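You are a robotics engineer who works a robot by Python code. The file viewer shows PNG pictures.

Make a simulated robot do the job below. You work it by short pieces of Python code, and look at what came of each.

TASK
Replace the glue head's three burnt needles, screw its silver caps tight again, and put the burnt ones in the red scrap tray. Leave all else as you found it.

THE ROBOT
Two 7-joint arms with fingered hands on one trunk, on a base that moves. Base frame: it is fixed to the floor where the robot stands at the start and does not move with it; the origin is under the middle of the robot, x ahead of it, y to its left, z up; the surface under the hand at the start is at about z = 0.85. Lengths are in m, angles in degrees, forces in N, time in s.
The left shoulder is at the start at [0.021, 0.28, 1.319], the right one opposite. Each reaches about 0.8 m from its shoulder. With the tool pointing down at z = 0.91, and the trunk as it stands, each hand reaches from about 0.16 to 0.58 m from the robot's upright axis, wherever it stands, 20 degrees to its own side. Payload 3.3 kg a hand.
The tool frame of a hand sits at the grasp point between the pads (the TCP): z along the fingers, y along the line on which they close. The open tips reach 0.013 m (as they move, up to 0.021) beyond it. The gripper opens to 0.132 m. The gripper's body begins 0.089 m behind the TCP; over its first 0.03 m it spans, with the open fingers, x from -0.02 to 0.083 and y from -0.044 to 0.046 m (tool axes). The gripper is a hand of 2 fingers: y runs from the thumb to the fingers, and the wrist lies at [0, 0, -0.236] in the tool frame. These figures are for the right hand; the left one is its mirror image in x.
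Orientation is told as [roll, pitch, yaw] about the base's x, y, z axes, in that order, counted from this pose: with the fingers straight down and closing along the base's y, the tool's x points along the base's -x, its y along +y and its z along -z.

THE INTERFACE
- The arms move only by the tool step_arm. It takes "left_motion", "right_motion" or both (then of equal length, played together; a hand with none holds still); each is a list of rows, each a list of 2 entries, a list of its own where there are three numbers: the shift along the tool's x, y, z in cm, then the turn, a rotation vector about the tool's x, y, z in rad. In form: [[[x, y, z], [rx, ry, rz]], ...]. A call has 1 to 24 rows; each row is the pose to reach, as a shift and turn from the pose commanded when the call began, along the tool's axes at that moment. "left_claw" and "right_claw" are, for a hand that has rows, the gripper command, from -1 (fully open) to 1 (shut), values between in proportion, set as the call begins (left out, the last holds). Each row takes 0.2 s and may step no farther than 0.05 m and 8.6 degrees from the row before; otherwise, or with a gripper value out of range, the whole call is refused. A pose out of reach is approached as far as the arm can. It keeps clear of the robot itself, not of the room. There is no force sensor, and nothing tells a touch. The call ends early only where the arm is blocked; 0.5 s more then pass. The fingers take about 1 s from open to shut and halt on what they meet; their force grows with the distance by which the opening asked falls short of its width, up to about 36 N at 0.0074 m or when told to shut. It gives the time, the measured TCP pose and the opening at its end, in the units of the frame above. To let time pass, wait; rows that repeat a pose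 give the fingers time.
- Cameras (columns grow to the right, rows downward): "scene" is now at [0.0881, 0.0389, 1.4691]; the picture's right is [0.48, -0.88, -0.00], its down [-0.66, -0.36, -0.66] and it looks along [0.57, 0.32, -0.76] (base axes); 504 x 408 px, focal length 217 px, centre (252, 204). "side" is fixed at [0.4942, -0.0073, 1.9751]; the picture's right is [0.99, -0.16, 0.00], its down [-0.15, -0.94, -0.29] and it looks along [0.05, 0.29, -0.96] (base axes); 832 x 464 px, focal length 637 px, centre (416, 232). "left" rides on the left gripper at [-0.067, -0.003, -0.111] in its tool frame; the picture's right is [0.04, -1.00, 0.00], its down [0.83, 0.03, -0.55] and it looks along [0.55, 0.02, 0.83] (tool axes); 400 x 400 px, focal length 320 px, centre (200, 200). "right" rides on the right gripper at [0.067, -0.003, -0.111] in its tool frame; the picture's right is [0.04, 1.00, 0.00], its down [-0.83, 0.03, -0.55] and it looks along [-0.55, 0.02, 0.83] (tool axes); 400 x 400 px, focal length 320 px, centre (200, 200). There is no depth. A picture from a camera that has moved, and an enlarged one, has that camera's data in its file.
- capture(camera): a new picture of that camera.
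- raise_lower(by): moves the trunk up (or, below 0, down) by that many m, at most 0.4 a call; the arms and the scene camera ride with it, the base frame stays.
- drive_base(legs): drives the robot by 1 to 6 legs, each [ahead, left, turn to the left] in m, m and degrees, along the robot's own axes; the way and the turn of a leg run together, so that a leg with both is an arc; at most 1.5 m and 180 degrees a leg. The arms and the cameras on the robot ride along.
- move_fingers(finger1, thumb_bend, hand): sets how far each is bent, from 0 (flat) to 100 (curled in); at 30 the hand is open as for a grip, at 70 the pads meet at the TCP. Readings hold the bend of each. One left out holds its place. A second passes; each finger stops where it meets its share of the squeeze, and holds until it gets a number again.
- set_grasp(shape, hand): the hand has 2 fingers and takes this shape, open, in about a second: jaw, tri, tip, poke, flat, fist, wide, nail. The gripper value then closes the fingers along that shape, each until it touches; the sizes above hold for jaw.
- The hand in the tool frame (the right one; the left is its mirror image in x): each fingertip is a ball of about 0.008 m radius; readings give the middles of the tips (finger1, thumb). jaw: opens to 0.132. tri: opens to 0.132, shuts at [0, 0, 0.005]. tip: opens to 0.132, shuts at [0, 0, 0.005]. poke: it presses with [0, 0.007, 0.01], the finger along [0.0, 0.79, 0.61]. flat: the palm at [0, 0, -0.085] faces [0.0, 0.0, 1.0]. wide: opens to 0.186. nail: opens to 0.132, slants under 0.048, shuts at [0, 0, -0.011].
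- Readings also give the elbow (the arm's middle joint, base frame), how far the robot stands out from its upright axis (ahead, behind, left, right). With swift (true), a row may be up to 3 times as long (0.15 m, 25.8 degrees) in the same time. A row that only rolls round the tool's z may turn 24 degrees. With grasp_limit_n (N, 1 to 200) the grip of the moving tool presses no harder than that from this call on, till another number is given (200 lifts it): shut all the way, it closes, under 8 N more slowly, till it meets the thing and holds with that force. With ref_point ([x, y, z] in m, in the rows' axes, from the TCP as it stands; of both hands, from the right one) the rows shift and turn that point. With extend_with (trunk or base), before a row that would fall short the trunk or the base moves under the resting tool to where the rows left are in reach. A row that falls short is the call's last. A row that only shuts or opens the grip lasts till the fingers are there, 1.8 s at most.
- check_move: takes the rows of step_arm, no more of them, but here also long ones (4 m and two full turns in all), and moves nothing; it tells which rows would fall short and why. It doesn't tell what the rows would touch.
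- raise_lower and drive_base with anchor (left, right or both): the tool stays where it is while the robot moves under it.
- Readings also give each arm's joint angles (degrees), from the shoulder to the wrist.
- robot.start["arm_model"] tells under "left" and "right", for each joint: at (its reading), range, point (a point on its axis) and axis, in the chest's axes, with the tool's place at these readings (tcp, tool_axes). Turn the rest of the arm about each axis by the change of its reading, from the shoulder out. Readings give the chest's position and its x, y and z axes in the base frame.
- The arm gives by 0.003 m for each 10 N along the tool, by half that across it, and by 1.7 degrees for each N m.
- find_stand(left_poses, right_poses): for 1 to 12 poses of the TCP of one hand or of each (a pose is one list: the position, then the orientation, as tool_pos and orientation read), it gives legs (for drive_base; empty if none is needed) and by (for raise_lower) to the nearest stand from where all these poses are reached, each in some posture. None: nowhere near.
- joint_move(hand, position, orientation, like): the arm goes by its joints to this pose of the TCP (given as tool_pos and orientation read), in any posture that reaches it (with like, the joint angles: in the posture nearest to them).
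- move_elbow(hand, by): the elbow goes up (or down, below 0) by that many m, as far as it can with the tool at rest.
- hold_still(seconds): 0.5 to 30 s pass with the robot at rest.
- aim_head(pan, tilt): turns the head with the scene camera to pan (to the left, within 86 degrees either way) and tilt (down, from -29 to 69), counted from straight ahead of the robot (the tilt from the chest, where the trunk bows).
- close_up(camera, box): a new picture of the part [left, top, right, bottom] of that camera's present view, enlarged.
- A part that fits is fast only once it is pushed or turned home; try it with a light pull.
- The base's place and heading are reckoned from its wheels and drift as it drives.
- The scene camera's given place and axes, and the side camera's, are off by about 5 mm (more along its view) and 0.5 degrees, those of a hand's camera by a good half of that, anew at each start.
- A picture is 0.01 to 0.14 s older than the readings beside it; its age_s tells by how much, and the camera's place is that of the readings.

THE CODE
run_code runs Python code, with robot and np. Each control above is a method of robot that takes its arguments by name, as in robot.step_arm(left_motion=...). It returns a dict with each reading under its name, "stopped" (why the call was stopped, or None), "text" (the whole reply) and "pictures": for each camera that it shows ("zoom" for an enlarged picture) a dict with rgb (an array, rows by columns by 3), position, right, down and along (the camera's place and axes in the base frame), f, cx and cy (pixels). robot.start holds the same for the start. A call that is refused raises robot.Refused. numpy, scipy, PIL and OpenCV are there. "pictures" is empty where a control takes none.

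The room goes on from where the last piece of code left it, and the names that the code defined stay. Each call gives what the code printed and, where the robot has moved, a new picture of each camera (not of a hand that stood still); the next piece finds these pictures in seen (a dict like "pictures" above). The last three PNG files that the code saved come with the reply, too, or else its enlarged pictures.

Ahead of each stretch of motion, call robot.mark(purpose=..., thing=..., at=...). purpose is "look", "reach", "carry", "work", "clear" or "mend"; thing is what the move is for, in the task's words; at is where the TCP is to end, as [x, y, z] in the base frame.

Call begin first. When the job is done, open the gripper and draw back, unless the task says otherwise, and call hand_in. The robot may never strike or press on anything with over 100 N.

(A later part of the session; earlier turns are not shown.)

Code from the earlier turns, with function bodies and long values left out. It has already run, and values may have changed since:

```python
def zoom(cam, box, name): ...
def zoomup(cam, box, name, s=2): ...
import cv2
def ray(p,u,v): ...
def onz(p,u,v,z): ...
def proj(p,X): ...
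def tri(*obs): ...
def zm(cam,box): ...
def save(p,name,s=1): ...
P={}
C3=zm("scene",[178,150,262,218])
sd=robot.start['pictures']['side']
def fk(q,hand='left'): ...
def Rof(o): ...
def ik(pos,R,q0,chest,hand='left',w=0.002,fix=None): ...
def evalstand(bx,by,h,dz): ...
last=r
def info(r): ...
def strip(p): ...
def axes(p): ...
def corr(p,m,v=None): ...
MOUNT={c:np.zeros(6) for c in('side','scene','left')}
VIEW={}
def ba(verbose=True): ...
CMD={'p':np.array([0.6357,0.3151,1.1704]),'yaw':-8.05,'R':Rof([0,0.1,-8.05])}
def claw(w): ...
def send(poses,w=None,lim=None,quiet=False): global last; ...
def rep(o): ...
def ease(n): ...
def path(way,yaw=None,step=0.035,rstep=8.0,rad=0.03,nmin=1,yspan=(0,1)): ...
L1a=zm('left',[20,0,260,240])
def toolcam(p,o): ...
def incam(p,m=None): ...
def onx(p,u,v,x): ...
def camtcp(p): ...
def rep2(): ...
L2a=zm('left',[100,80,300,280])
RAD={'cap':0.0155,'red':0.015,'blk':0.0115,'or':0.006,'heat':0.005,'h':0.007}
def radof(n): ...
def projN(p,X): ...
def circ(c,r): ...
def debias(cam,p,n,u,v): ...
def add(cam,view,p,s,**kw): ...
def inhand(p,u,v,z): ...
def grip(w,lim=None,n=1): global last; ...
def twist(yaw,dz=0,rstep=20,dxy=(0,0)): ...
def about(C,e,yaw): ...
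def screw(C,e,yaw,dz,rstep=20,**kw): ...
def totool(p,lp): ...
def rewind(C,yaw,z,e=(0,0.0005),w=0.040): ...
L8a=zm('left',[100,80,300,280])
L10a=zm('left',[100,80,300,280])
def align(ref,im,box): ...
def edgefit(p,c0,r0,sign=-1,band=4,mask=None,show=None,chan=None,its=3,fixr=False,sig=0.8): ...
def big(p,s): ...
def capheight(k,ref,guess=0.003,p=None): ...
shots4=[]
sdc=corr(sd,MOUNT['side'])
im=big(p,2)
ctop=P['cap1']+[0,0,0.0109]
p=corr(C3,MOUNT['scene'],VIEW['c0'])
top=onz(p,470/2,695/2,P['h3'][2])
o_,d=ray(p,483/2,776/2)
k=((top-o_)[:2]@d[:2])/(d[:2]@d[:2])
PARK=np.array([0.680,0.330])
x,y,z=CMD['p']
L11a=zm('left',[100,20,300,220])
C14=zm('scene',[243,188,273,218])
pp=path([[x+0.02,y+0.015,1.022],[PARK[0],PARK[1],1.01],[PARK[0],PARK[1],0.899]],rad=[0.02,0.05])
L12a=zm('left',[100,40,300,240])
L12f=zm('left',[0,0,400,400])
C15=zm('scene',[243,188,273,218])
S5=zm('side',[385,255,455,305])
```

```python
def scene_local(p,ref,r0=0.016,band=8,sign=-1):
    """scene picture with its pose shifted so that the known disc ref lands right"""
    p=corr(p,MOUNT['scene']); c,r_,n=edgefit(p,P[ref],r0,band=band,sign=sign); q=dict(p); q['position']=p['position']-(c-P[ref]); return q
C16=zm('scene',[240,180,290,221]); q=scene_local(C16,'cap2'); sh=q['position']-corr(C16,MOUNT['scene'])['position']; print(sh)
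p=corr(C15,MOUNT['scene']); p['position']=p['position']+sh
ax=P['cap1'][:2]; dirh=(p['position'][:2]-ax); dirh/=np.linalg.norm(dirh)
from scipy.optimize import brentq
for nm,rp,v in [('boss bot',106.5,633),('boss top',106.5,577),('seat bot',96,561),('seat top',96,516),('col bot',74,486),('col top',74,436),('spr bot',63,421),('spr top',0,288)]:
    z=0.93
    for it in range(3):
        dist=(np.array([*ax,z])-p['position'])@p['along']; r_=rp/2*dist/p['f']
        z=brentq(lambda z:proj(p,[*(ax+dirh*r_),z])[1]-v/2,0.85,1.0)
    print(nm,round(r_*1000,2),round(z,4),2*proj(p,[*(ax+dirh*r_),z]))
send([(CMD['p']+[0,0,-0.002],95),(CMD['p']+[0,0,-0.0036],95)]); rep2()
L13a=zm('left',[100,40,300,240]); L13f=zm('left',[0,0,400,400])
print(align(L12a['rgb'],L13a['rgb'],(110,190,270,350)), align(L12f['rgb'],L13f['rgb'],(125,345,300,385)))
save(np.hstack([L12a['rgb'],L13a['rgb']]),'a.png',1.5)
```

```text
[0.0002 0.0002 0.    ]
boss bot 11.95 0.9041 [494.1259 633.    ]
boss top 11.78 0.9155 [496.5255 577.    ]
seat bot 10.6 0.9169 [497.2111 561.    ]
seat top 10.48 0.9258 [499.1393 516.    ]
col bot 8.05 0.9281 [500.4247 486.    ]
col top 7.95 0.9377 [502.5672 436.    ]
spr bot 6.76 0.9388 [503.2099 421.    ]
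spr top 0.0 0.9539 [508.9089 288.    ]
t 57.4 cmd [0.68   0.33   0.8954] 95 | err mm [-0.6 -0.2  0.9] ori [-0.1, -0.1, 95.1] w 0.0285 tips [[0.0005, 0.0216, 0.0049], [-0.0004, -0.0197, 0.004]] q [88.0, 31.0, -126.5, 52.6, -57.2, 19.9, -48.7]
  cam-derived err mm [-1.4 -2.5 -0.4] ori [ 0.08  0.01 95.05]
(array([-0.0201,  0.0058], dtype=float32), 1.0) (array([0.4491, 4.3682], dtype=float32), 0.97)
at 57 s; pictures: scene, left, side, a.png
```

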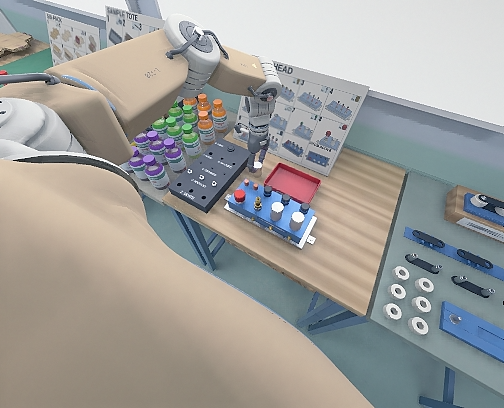

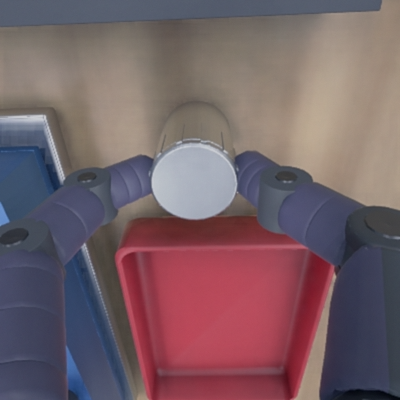

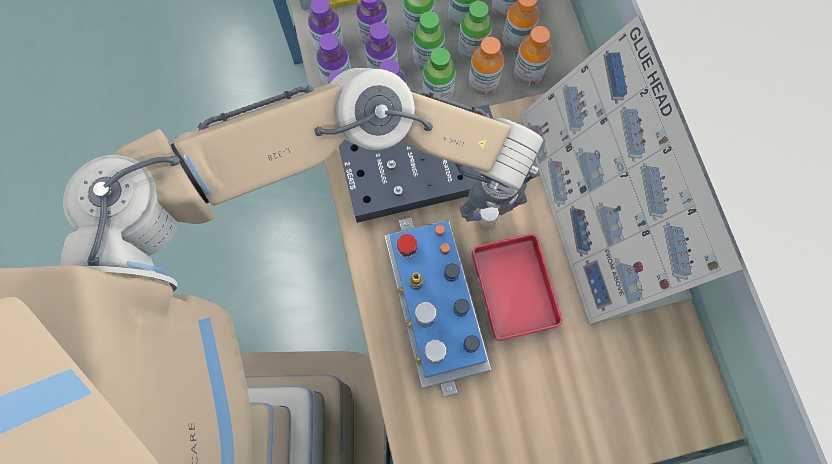

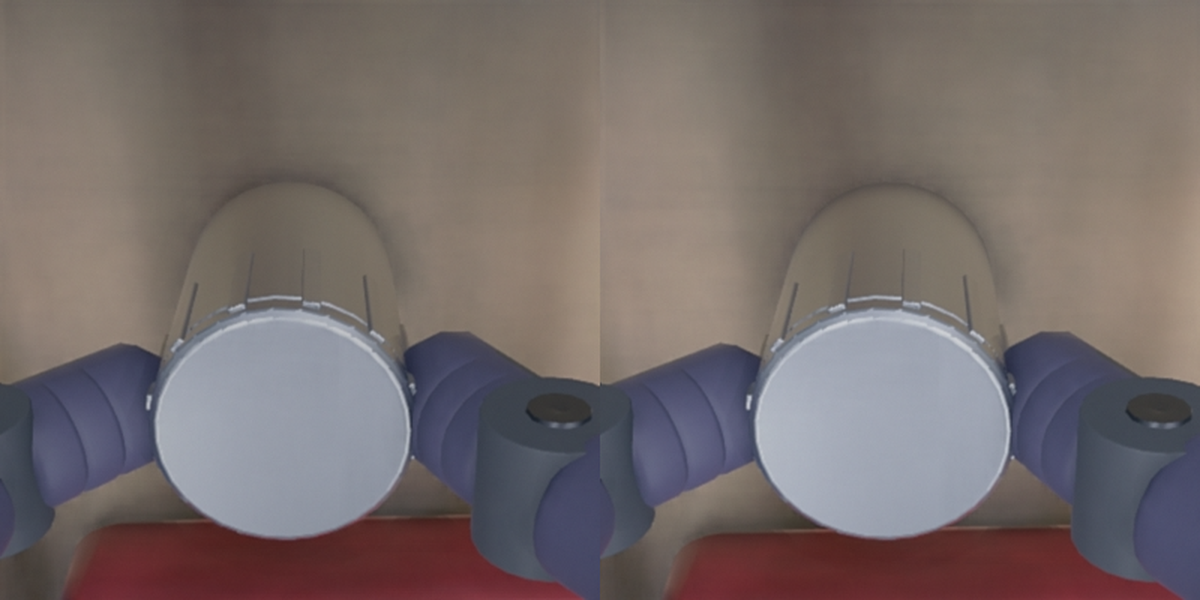

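```python
send([(CMD['p']+[0,0,-0.0022],95)]); rep2()
L14a=zm('left',[100,40,300,240]); L14f=zm('left',[0,0,400,400])
print(align(L13a['rgb'],L14a['rgb'],(110,190,270,350)), align(L13f['rgb'],L14f['rgb'],(125,345,300,385)))
save(np.hstack([L13a['rgb'],L14a['rgb']]),'a.png',1.5)
C17=zm('scene',[240,148,280,180]); save(C17,'b.png',2)
```

```text
t 57.8 cmd [0.68   0.33   0.8932] 95 | err mm [-0.4 -0.4  2.6] ori [-0.2, 0.0, 95.1] w 0.0287 tips [[0.0003, 0.0224, 0.0037], [-0.0004, -0.0197, 0.004]] q [87.9, 30.9, -126.4, 52.5, -57.1, 19.9, -48.7]
  cam-derived err mm [-1.1 -2.9  1.3] ori [ 0.01  0.03 95.06]
(array([0.0677, 0.4615], dtype=float32), 0.99) (array([-0.4625,  0.3954], dtype=float32), 0.99)
at 58 s; pictures: scene, side, a.png, b.png
```

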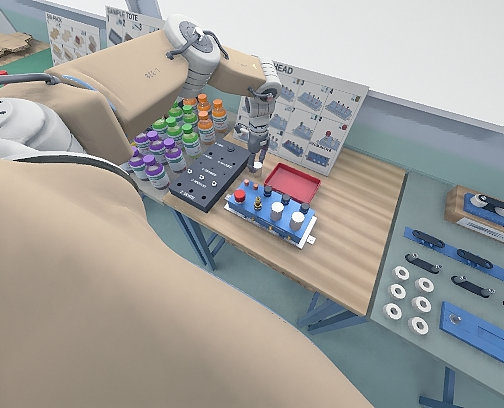

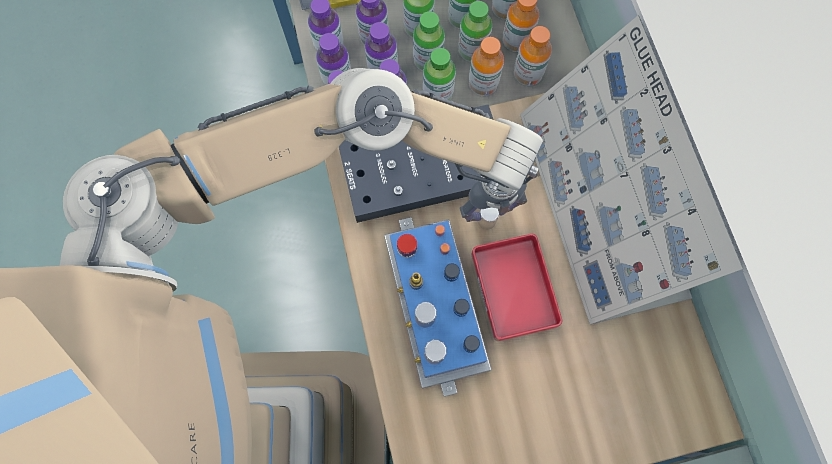

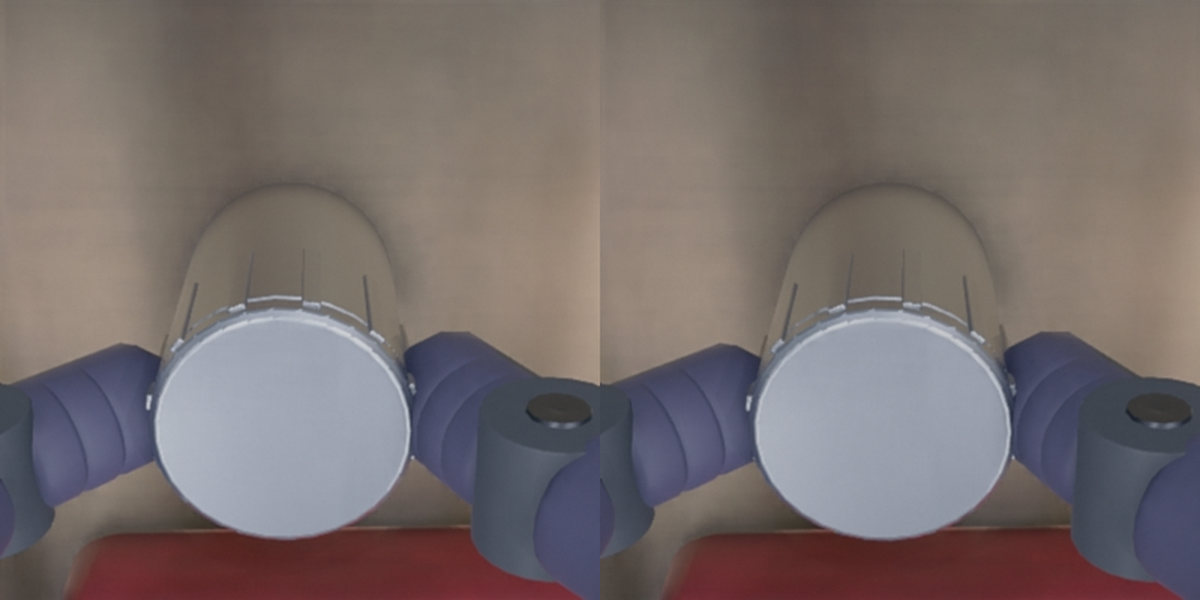

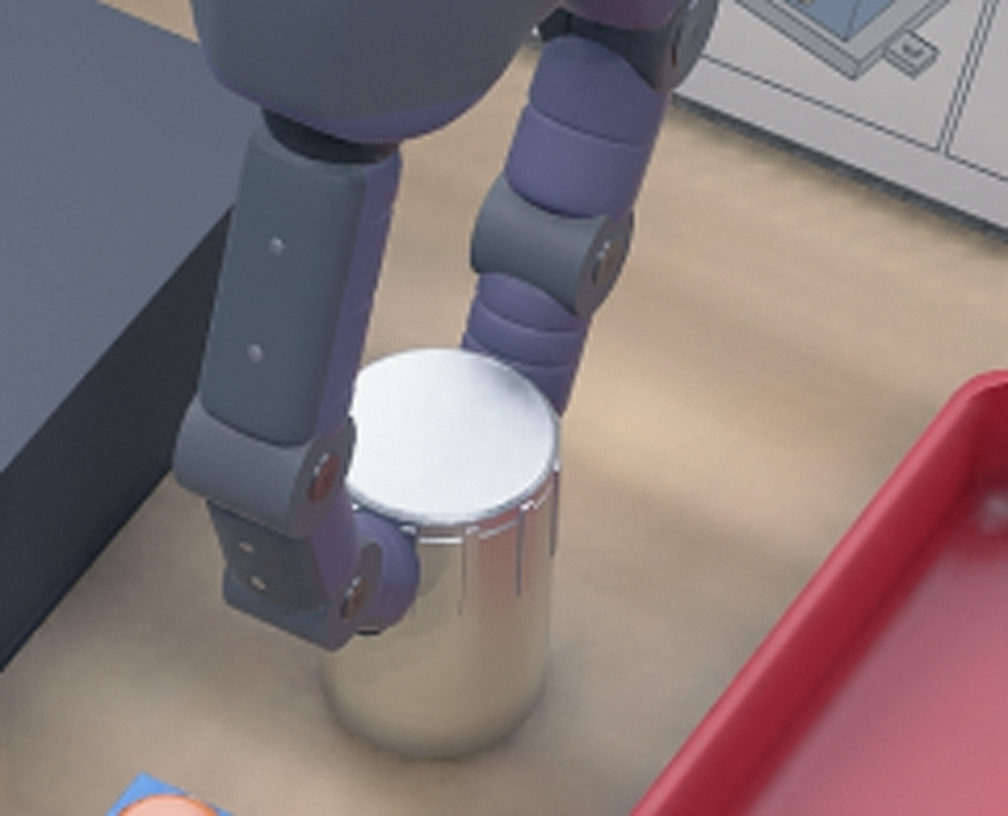

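```python
def cmdcam(p):
    """left picture p with its pose taken from the commanded pose"""
    c=incam(p); R=CMD['R']; q=dict(c)
    q.update(position=CMD['p']+[0,0,0.0004]+R@c['position'],right=R@c['right'],down=R@c['down'],along=R@c['along']); return q
def lz(X,half=35):
    """enlarged left picture around the point X, posed by the command"""
    uv=proj(cmdcam(dict(f=320.5,cx=200.,cy=200.)),X); u=int(np.clip(uv[0],half,400-half)); v=int(np.clip(uv[1],half,400-half))
    return cmdcam(zm('left',[u-half,v-half,u+half,v+half]))
def draw(im,s,p,c,r,col=(0,255,0),step=2):
    for u,v in projN(p,circ(c,r))[::step]: cv2.circle(im,(int(u*s),int(v*s)),1,col,-1)
robot.mark(purpose="clear", thing="first silver cap", at=[0.68,0.33,0.93])
p0=CMD['p'].copy()
send([(p0+[0,0,0.001],95),(p0+[0,0,0.002],95),(p0+[0,0,0.002],95)],w=0.044); rep2()
L15a=cmdcam(zm('left',[100,80,300,280])); CAPPARK=CMD['p'].copy()
print('parked cap',edgefit(L15a,[0.679,0.33,0.9015],0.016,band=10))
ST={1:np.array([0.5304,0.2224]),2:np.array([0.5356,0.1609]),3:np.array([0.5409,0.0994])}
robot.mark(purpose="reach", thing="first spring", at=[0.5304,0.2224,0.953])
send(path([[0.68,0.33,0.995],[ST[1][0],ST[1][1],1.01],[ST[1][0],ST[1][1],0.975]],rad=[0.06,0.03])); rep2()
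La=lz([*ST[1],0.945],45); im=big(La,2)
for z,r_ in [(0.9539,0.0067),(0.9377,0.008),(0.9265,0.0105),(0.9155,0.012)]: draw(im,2,La,[*ST[1],z],r_)
save(im,'a.png'); save(L15a,'b.png')
```

```text
t 58.8 cmd [0.68   0.33   0.8952] 95 | err mm [-0.3  0.1  1.5] ori [-0.2, -0.1, 95.1] w 0.0453 tips [[-0.0006, 0.0304, 0.0051], [0.0, -0.0301, 0.004]] q [88.1, 31.0, -126.4, 52.6, -57.3, 19.9, -48.7]
  cam-derived err mm [-1.2 -2.3  0.2] ori [ 0.03  0.   95.04]
parked cap (array([0.6796, 0.3304, 0.9015]), np.float64(0.01595221730342577), 57)
t 61.4 cmd [0.5304 0.2224 0.975 ] 95.0 | err mm [1.3 0.  1.1] ori [-0.2, -0.1, 95.1] w 0.0454 tips [[-0.0006, 0.0304, 0.0051], [0.0, -0.0301, 0.004]] q [102.3, 40.5, -116.7, 115.8, -69.2, -0.1, -3.7]
  cam-derived err mm [-0.7 -1.9  0.9] ori [-0.06 -0.04 95.04]
at 61 s; pictures: scene, left, side, a.png, b.png
```

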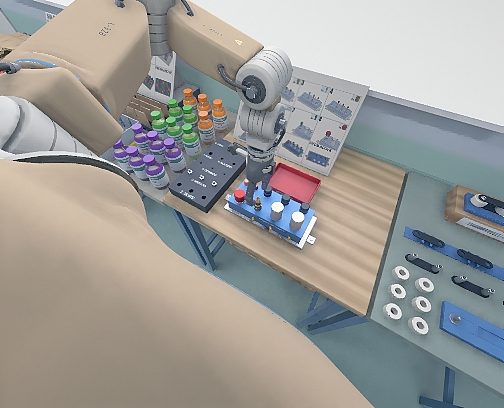

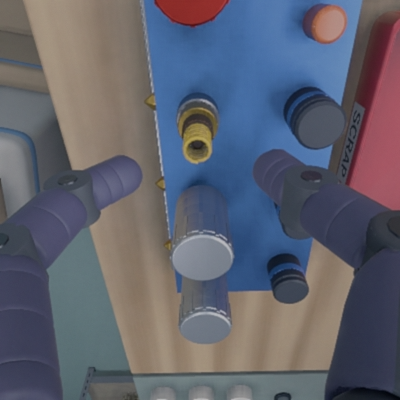

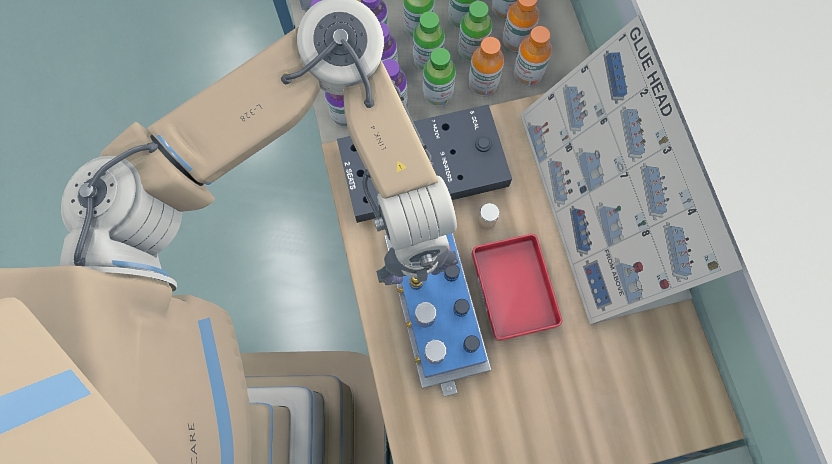

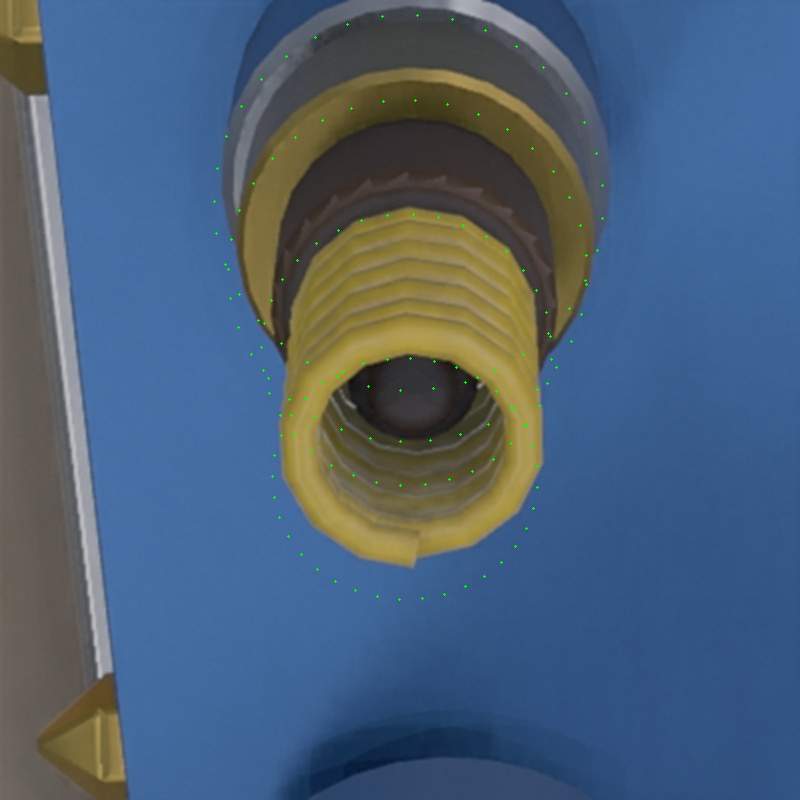

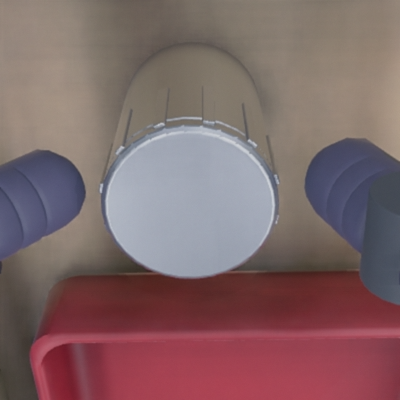

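```python
Lf=zm('left',[0,0,400,400]); outs=[]
for n,r_,sg,half,ch in [('cap2',0.016,-1,45,None),('cap3',0.016,-1,40,None),('or2',0.0048,-1,34,None),('blk1',0.0112,-1,45,None),('blk3',0.0112,-1,34,None)]:
    p=lz(P[n],half); im=big(p,1); draw(im,1,p,P[n],r_,(255,255,0))
    c,rr_,k=edgefit(p,P[n],r_,sign=sg,band=22,show=(im,1),its=4); print(n,np.round((c-P[n])*1000,2),round(rr_*1000,2),k); outs.append(im)
save(np.hstack(outs),'a.png')
print(last['left_tool_pos'],CMD['p'],MOUNT['left'])
```

```text
cap2 [1.12 2.61 0.  ] 16.64 35
cap3 [1.05 1.94 0.  ] 16.0 27
or2 [1.34 0.92 0.  ] 6.11 24
blk1 [0.39 2.1  0.  ] 12.28 26
blk3 [1.08 0.64 0.  ] 11.18 60
[0.5317, 0.2224, 0.9761] [0.5304 0.2224 0.975 ] [ 0.0008  0.0026  0.0036 -0.0045  0.002   0.0009]
at 61 s; pictures: a.png
```

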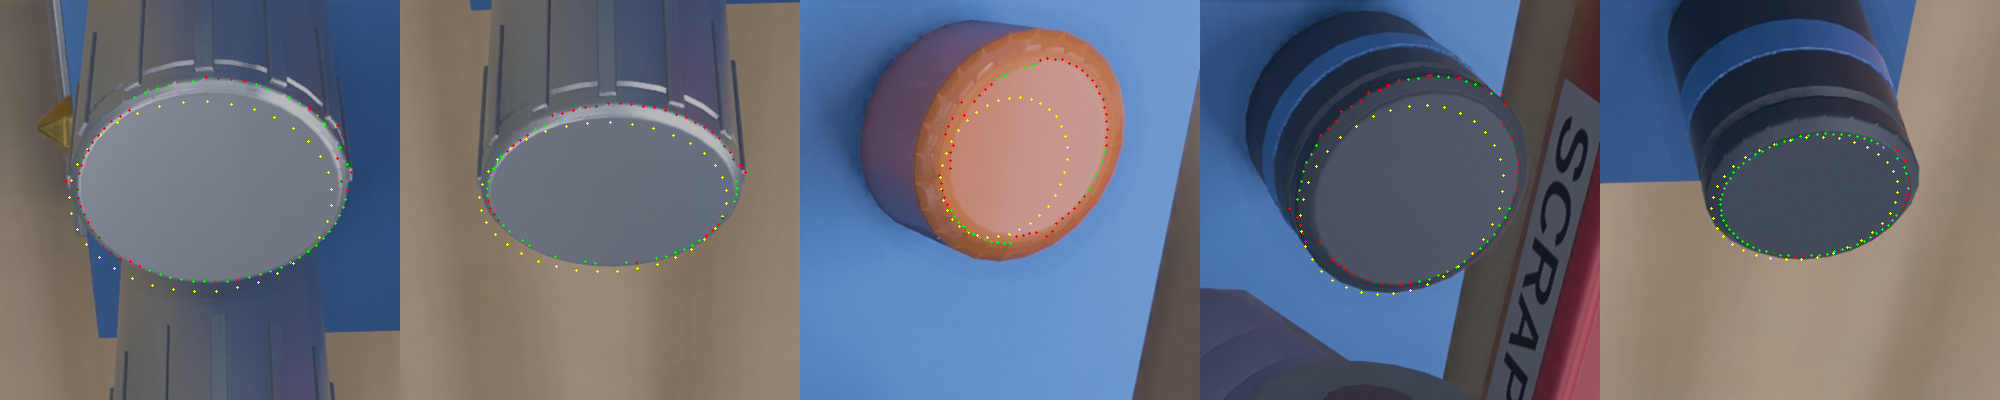

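```python
def posed(p,pos,yaw):
    c=incam(p); R=Rof([0,0,yaw]); q=dict(c)
    q.update(position=np.array(pos)+[0,0,0.0004]+R@c['position'],right=R@c['right'],down=R@c['down'],along=R@c['along']); return q
outs=[]
def farside(e,n): return n[:,1]>-0.35
for nm,p,pos,yaw,k,dz in [('L1a',L1a,[0.5344,0.2251,1.005],-45,'cap1',0),('L2a',L2a,[0.5296,0.2232,0.9535],-65,'cap1',0),('L8a',L8a,[0.52985,0.2223,0.9565],-65,'cap1',0.0019),('L10a',L10a,[0.52985,0.2223,0.9582],-65,'cap1',0.0038),('now',lz(P['cap2'],50),CMD['p'],95,'cap2',0)]:
    q=posed(p,pos,yaw); im=big(q,1)
    c,rr_,n=edgefit(q,P[k]+[0.0005,0.0005,dz],0.016,band=8,show=(im,1),its=4,mask=farside); outs.append(im)
    print(nm,np.round((c-P[k])*1000,2),round(rr_*1000,2),n)
save(np.hstack(outs),'a.png')
```

```text
L1a [0.52 0.22 0.  ] 16.07 42
L2a [ 1.17 -1.3   0.  ] 15.98 39
L8a [ 0.81 -0.35  1.9 ] 16.02 38
L10a [0.71 0.13 3.8 ] 15.94 40
now [1.3  2.22 0.  ] 16.29 38
at 61 s; pictures: a.png
```

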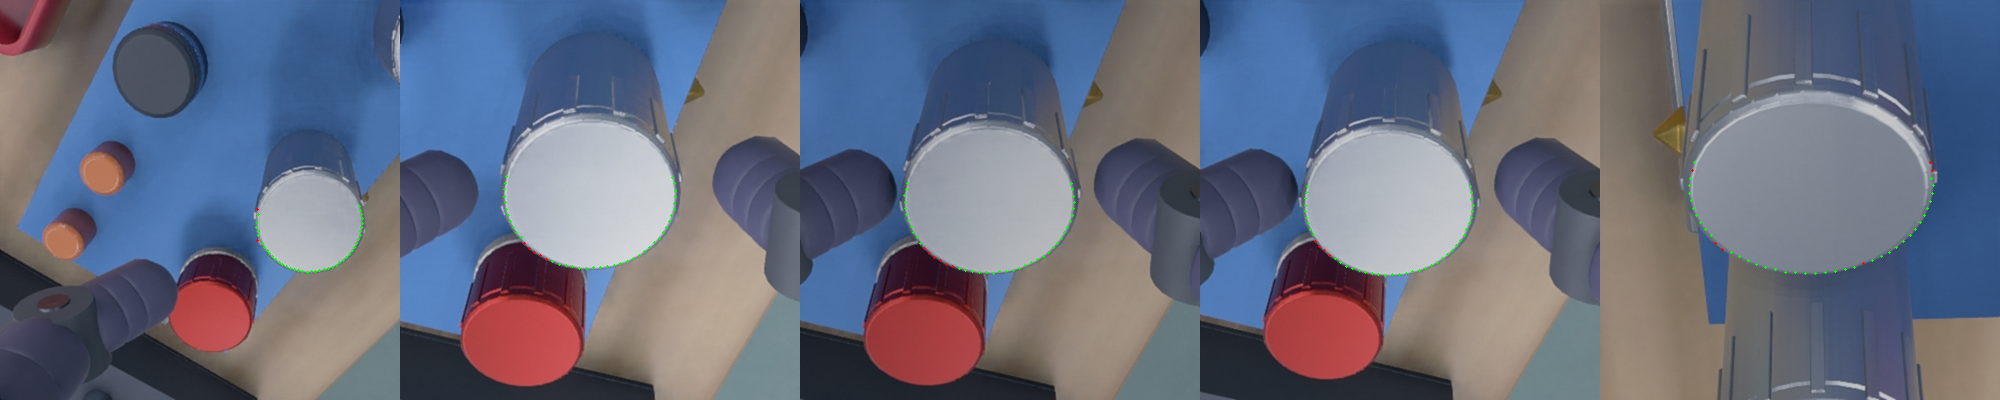

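```python
BX=np.array([0.00085,0,0])
def tcam(p):
    c=incam(p); c['position']=c['position']+BX; return c
def posed(p,pos,yaw):
    c=tcam(p); R=Rof([0,0,yaw]); q=dict(c)
    q.update(position=np.array(pos)+[0,0,0.0004]+R@c['position'],right=R@c['right'],down=R@c['down'],along=R@c['along']); return q
def cmdcam(p): return posed(p,CMD['p'],CMD['yaw'])
ST={1:np.array([0.5307,0.2232]),2:np.array([0.5358,0.1617]),3:np.array([0.5411,0.1002])}
send(path([[*ST[1],0.9525]],step=0.012),w=0.025); rep2()
La=lz([*ST[1],0.945],55); im=big(La,2)
for z,r_ in [(0.953,0.0067),(0.9377,0.008),(0.9265,0.0105),(0.9155,0.012)]: draw(im,2,La,[*ST[1],z],r_)
save(im,'a.png')
C18=zm('scene',[243,188,273,218]); save(C18,'b.png',2)
```

```text
t 63.0 cmd [0.5307 0.2232 0.9525] 95.0 | err mm [-1.4 -0.9  0.3] ori [-0.2, -0.1, 95.1] w 0.0231 tips [[-0.0001, 0.0213, 0.006], [0.0008, -0.0211, 0.005]] q [98.7, 40.2, -117.7, 113.9, -67.1, -3.1, -5.5]
  cam-derived err mm [-2.7 -1.1  0.3] ori [ 0.   -0.04 95.07]
at 63 s; pictures: scene, left, side, a.png, b.png
```

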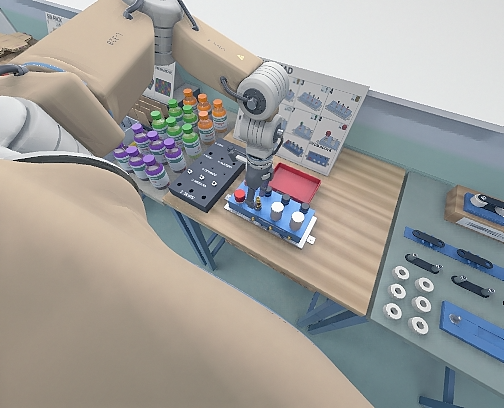

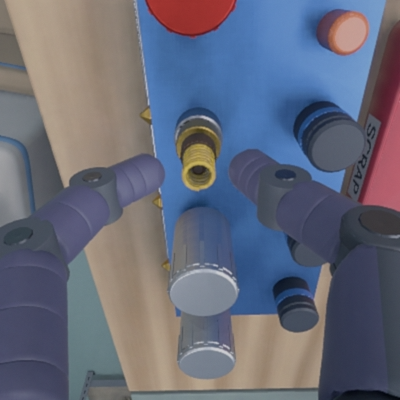

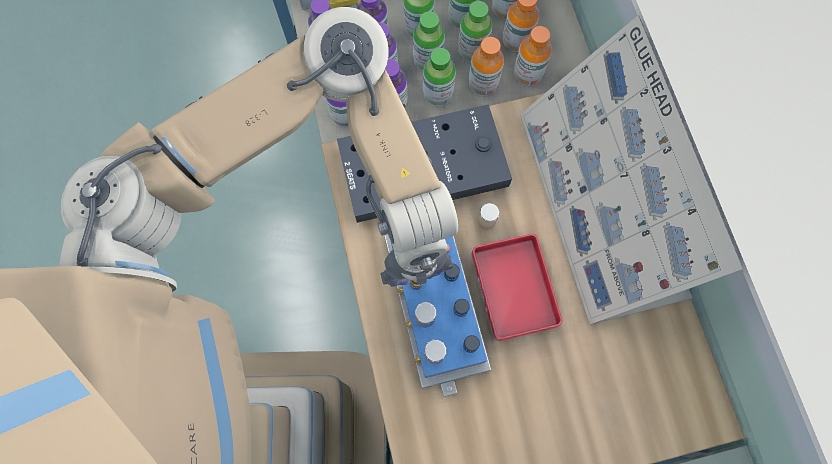

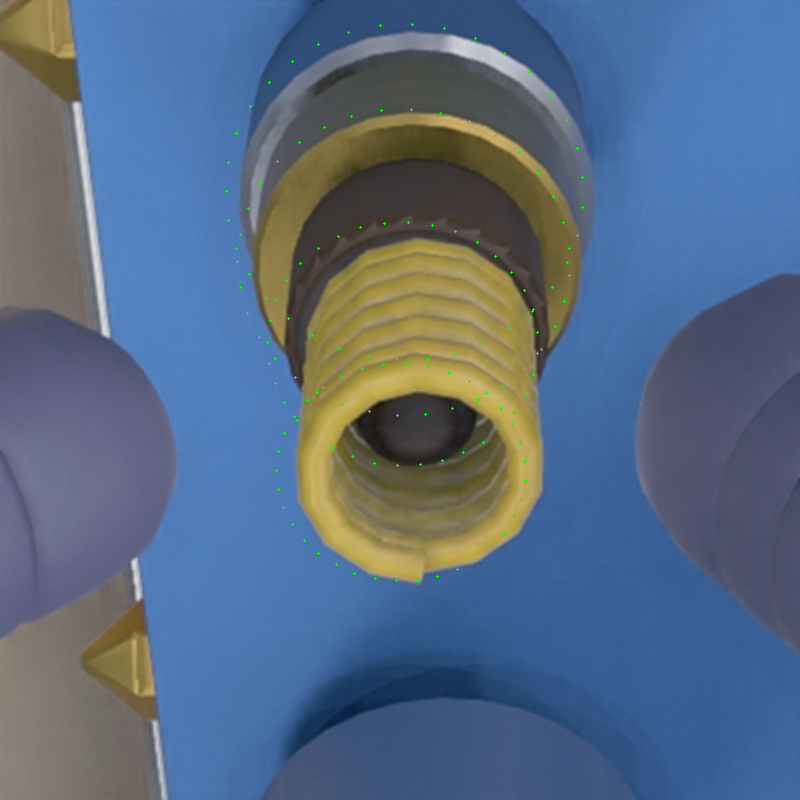

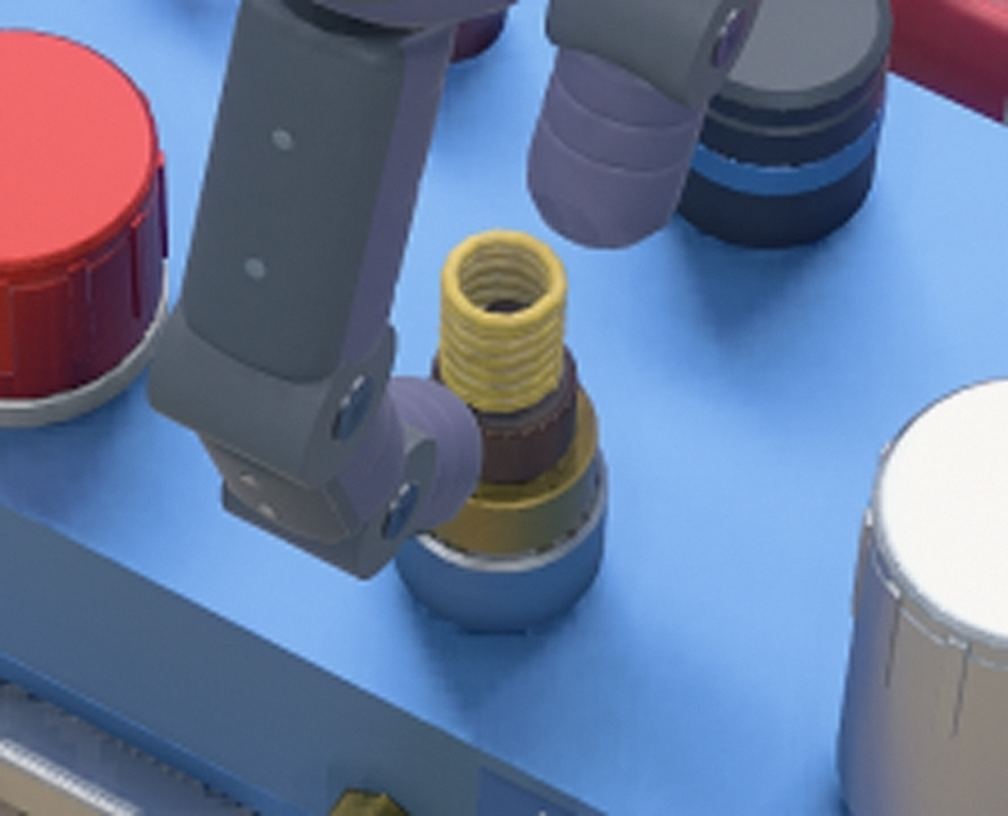

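```python
p1=CMD['p']+[0.0007,0,0]
send([(p1,95)]*4,w=0,lim=6); rep2()
La=lz([*ST[1],0.945],55); im=big(La,2)
for z,r_ in [(0.953,0.0067),(0.9377,0.008),(0.9265,0.0105),(0.9155,0.012)]: draw(im,2,La,[*CMD['p'][:2],z],r_)
save(im,'a.png')
C18=zm('scene',[243,188,273,218]); save(C18,'b.png',2)
```

```text
t 64.6 cmd [0.5314 0.2232 0.9525] 95 | err mm [-0.7  0.2  0.9] ori [-0.2, -0.1, 95.1] w 0.0083 tips [[0.0003, 0.0131, 0.0053], [-0.0002, -0.012, 0.0046]] q [98.7, 40.1, -117.7, 113.5, -67.0, -3.0, -5.7]
  cam-derived err mm [-0.9 -1.7 -0.3] ori [-0.04 -0.06 95.12]
at 65 s; pictures: scene, left, side, a.png, b.png
```

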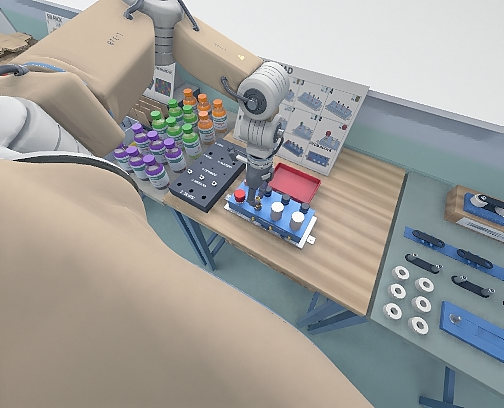

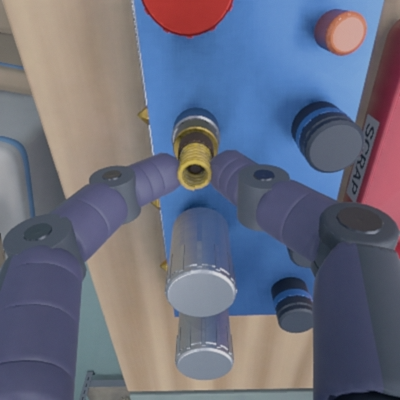

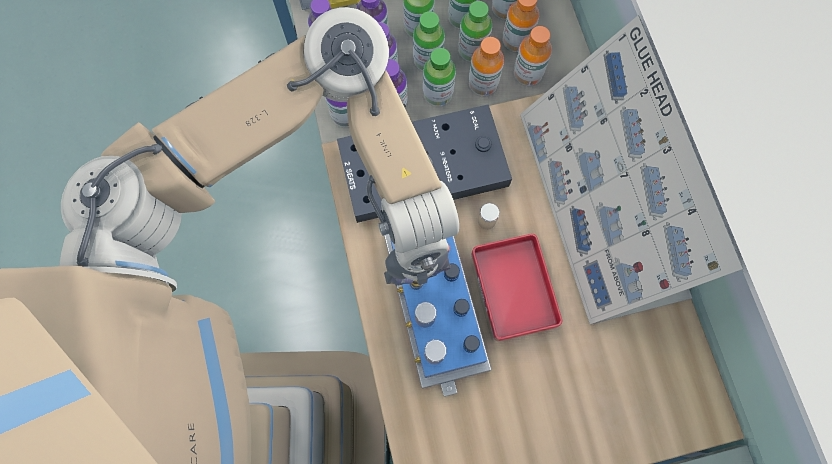

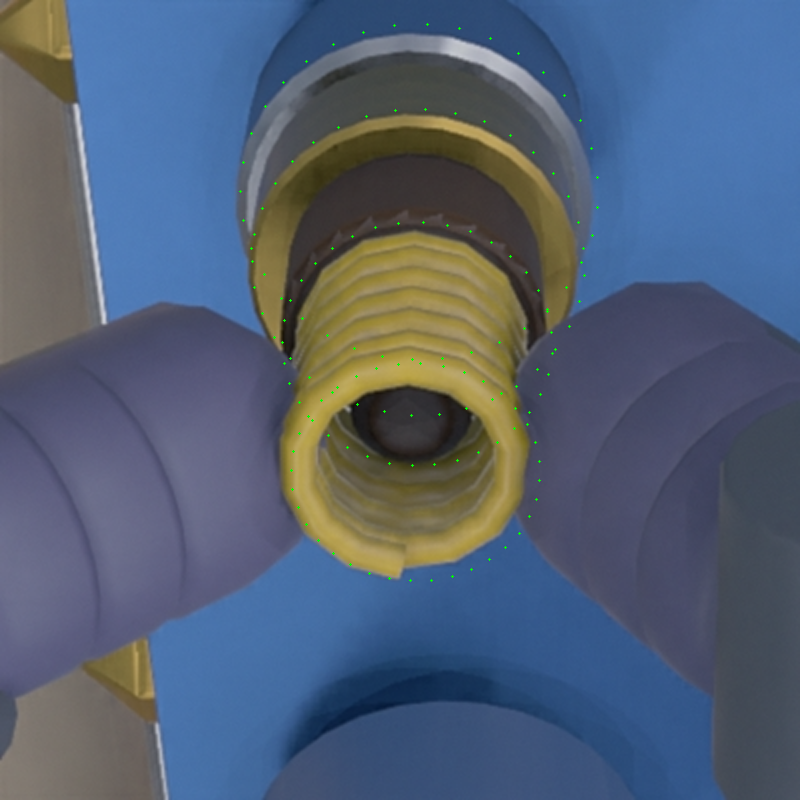

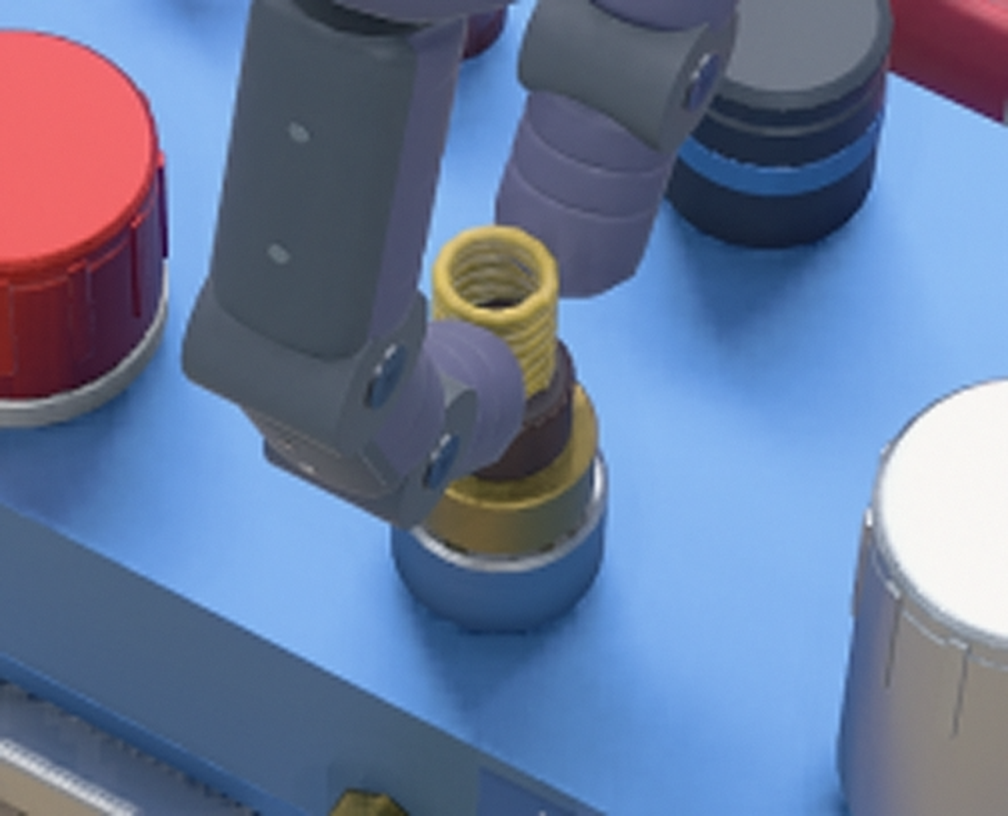

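```python
robot.mark(purpose="carry", thing="first spring, to its peg on the parts tray", at=[0.583,0.401,0.906])
SPRGRIP=CMD['p'].copy(); Lg=La
send(path([CMD['p']+[0,0,0.02]],step=0.008)); rep2()
La=lz(CMD['p']+[0,0,-0.015],60); im=big(La,2)
for z,r_ in [(0.973,0.0067),(0.958,0.0067)]: draw(im,2,La,[*CMD['p'][:2],z],r_)
save(im,'a.png')
C18=zm('scene',[243,188,273,218]); save(C18,'b.png',2)
```

```text
t 65.8 cmd [0.5314 0.2232 0.9725] 95.0 | err mm [0.  0.6 2.4] ori [-0.2, -0.1, 95.1] w 0.0083 tips [[0.0003, 0.0131, 0.0053], [-0.0002, -0.012, 0.0046]] q [101.5, 40.9, -116.3, 115.5, -69.4, -0.6, -4.3]
  cam-derived err mm [-0.9 -2.1  2.2] ori [-0.04 -0.06 94.98]
at 66 s; pictures: scene, left, side, a.png, b.png
```

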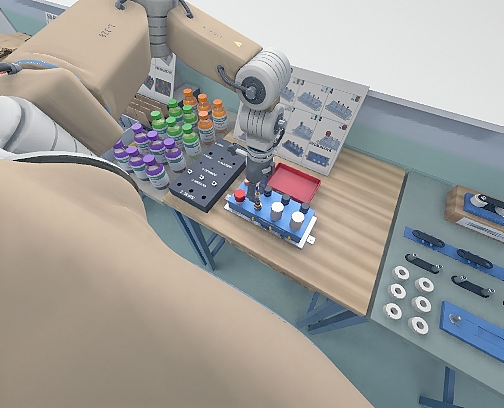

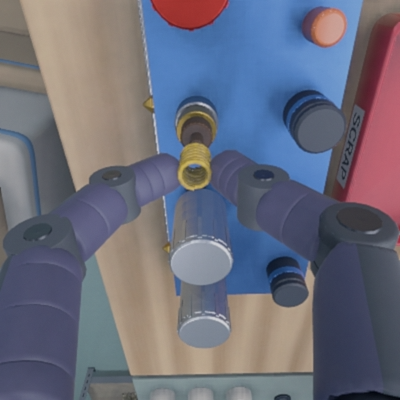

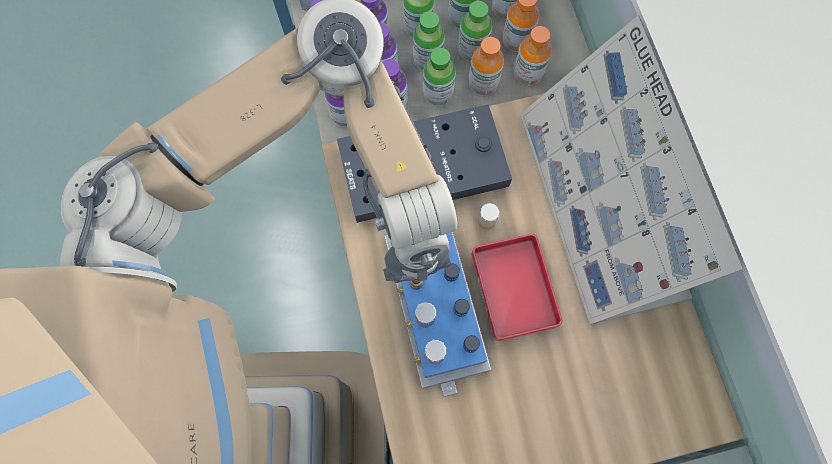

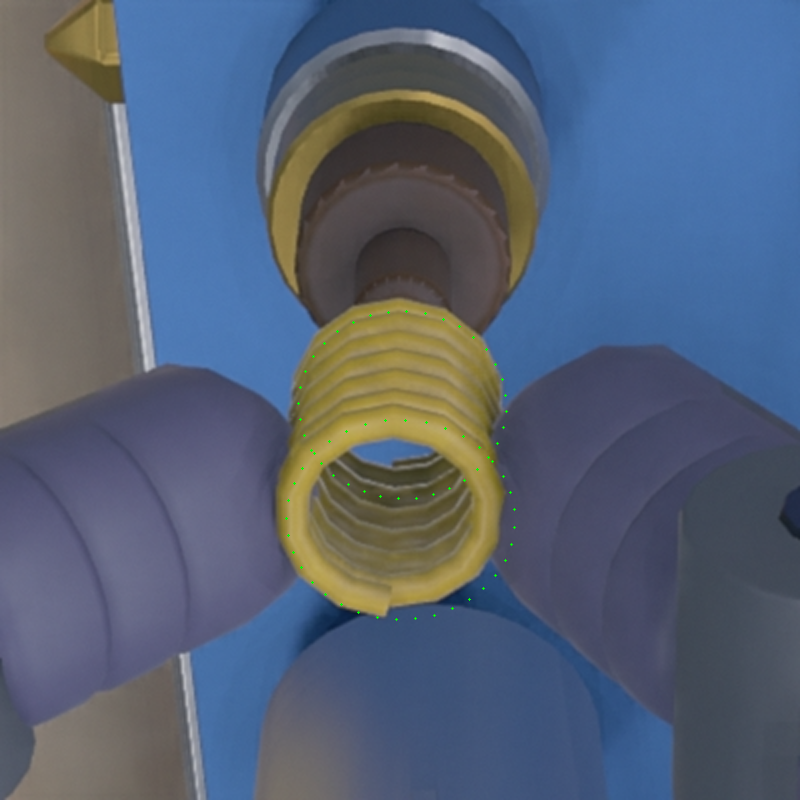

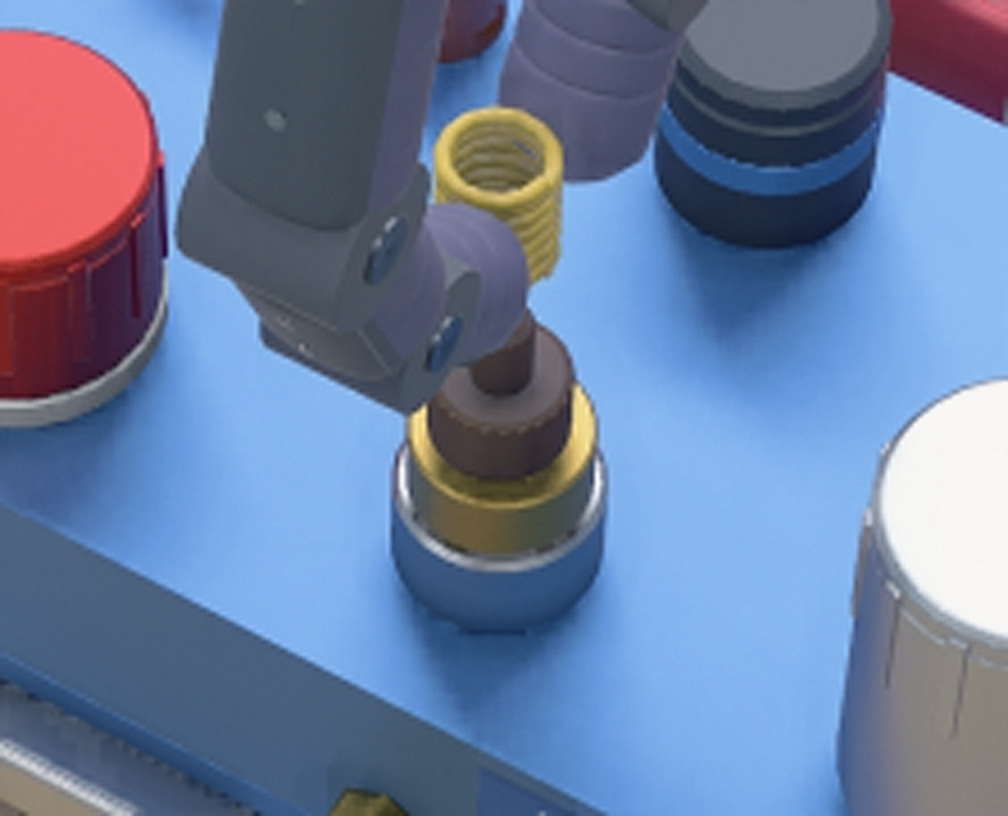

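```python
PEG=np.array([0.5832,0.4011])
send(path([[0.54,0.25,0.985],[PEG[0],PEG[1],0.975],[PEG[0],PEG[1],0.929]],rad=[0.02,0.04])); rep2()
La=lz(CMD['p']+[0,0,-0.022],50); im=big(La,2)
for z,r_ in [(0.897,0.003),(0.891,0.003)]: draw(im,2,La,[*PEG,z],r_,step=4)
save(im,'a.png'); Lpeg=zm('left',[0,0,400,400]); save(Lpeg,'c.png',2.5)
uv=proj(corr(robot.capture(camera='scene')['pictures']['scene'],MOUNT['scene']),[*PEG,0.9]); 
def sz(X,half=15):
    uv=proj(corr(robot.capture(camera='scene')['pictures']['scene'],MOUNT['scene']),X); u,v=int(uv[0]),int(uv[1])
    return corr(zm('scene',[u-half,v-half,u+half,v+half]),MOUNT['scene'])
C19=sz([0.56,0.40,0.9],18); save(C19,'b.png',2)
```

```text
t 68.6 cmd [0.5832 0.4011 0.929 ] 95.0 | err mm [1.8 0.6 0.3] ori [-0.2, 0.0, 95.1] w 0.0083 tips [[0.0003, 0.0131, 0.0053], [-0.0002, -0.012, 0.0046]] q [99.4, 58.7, -125.5, 89.0, -62.2, 5.0, -46.8]
  cam-derived err mm [ 0.9 -0.5 -0.3] ori [-0.13 -0.02 95.15]
at 69 s; pictures: scene, left, side, a.png, c.png, b.png
```

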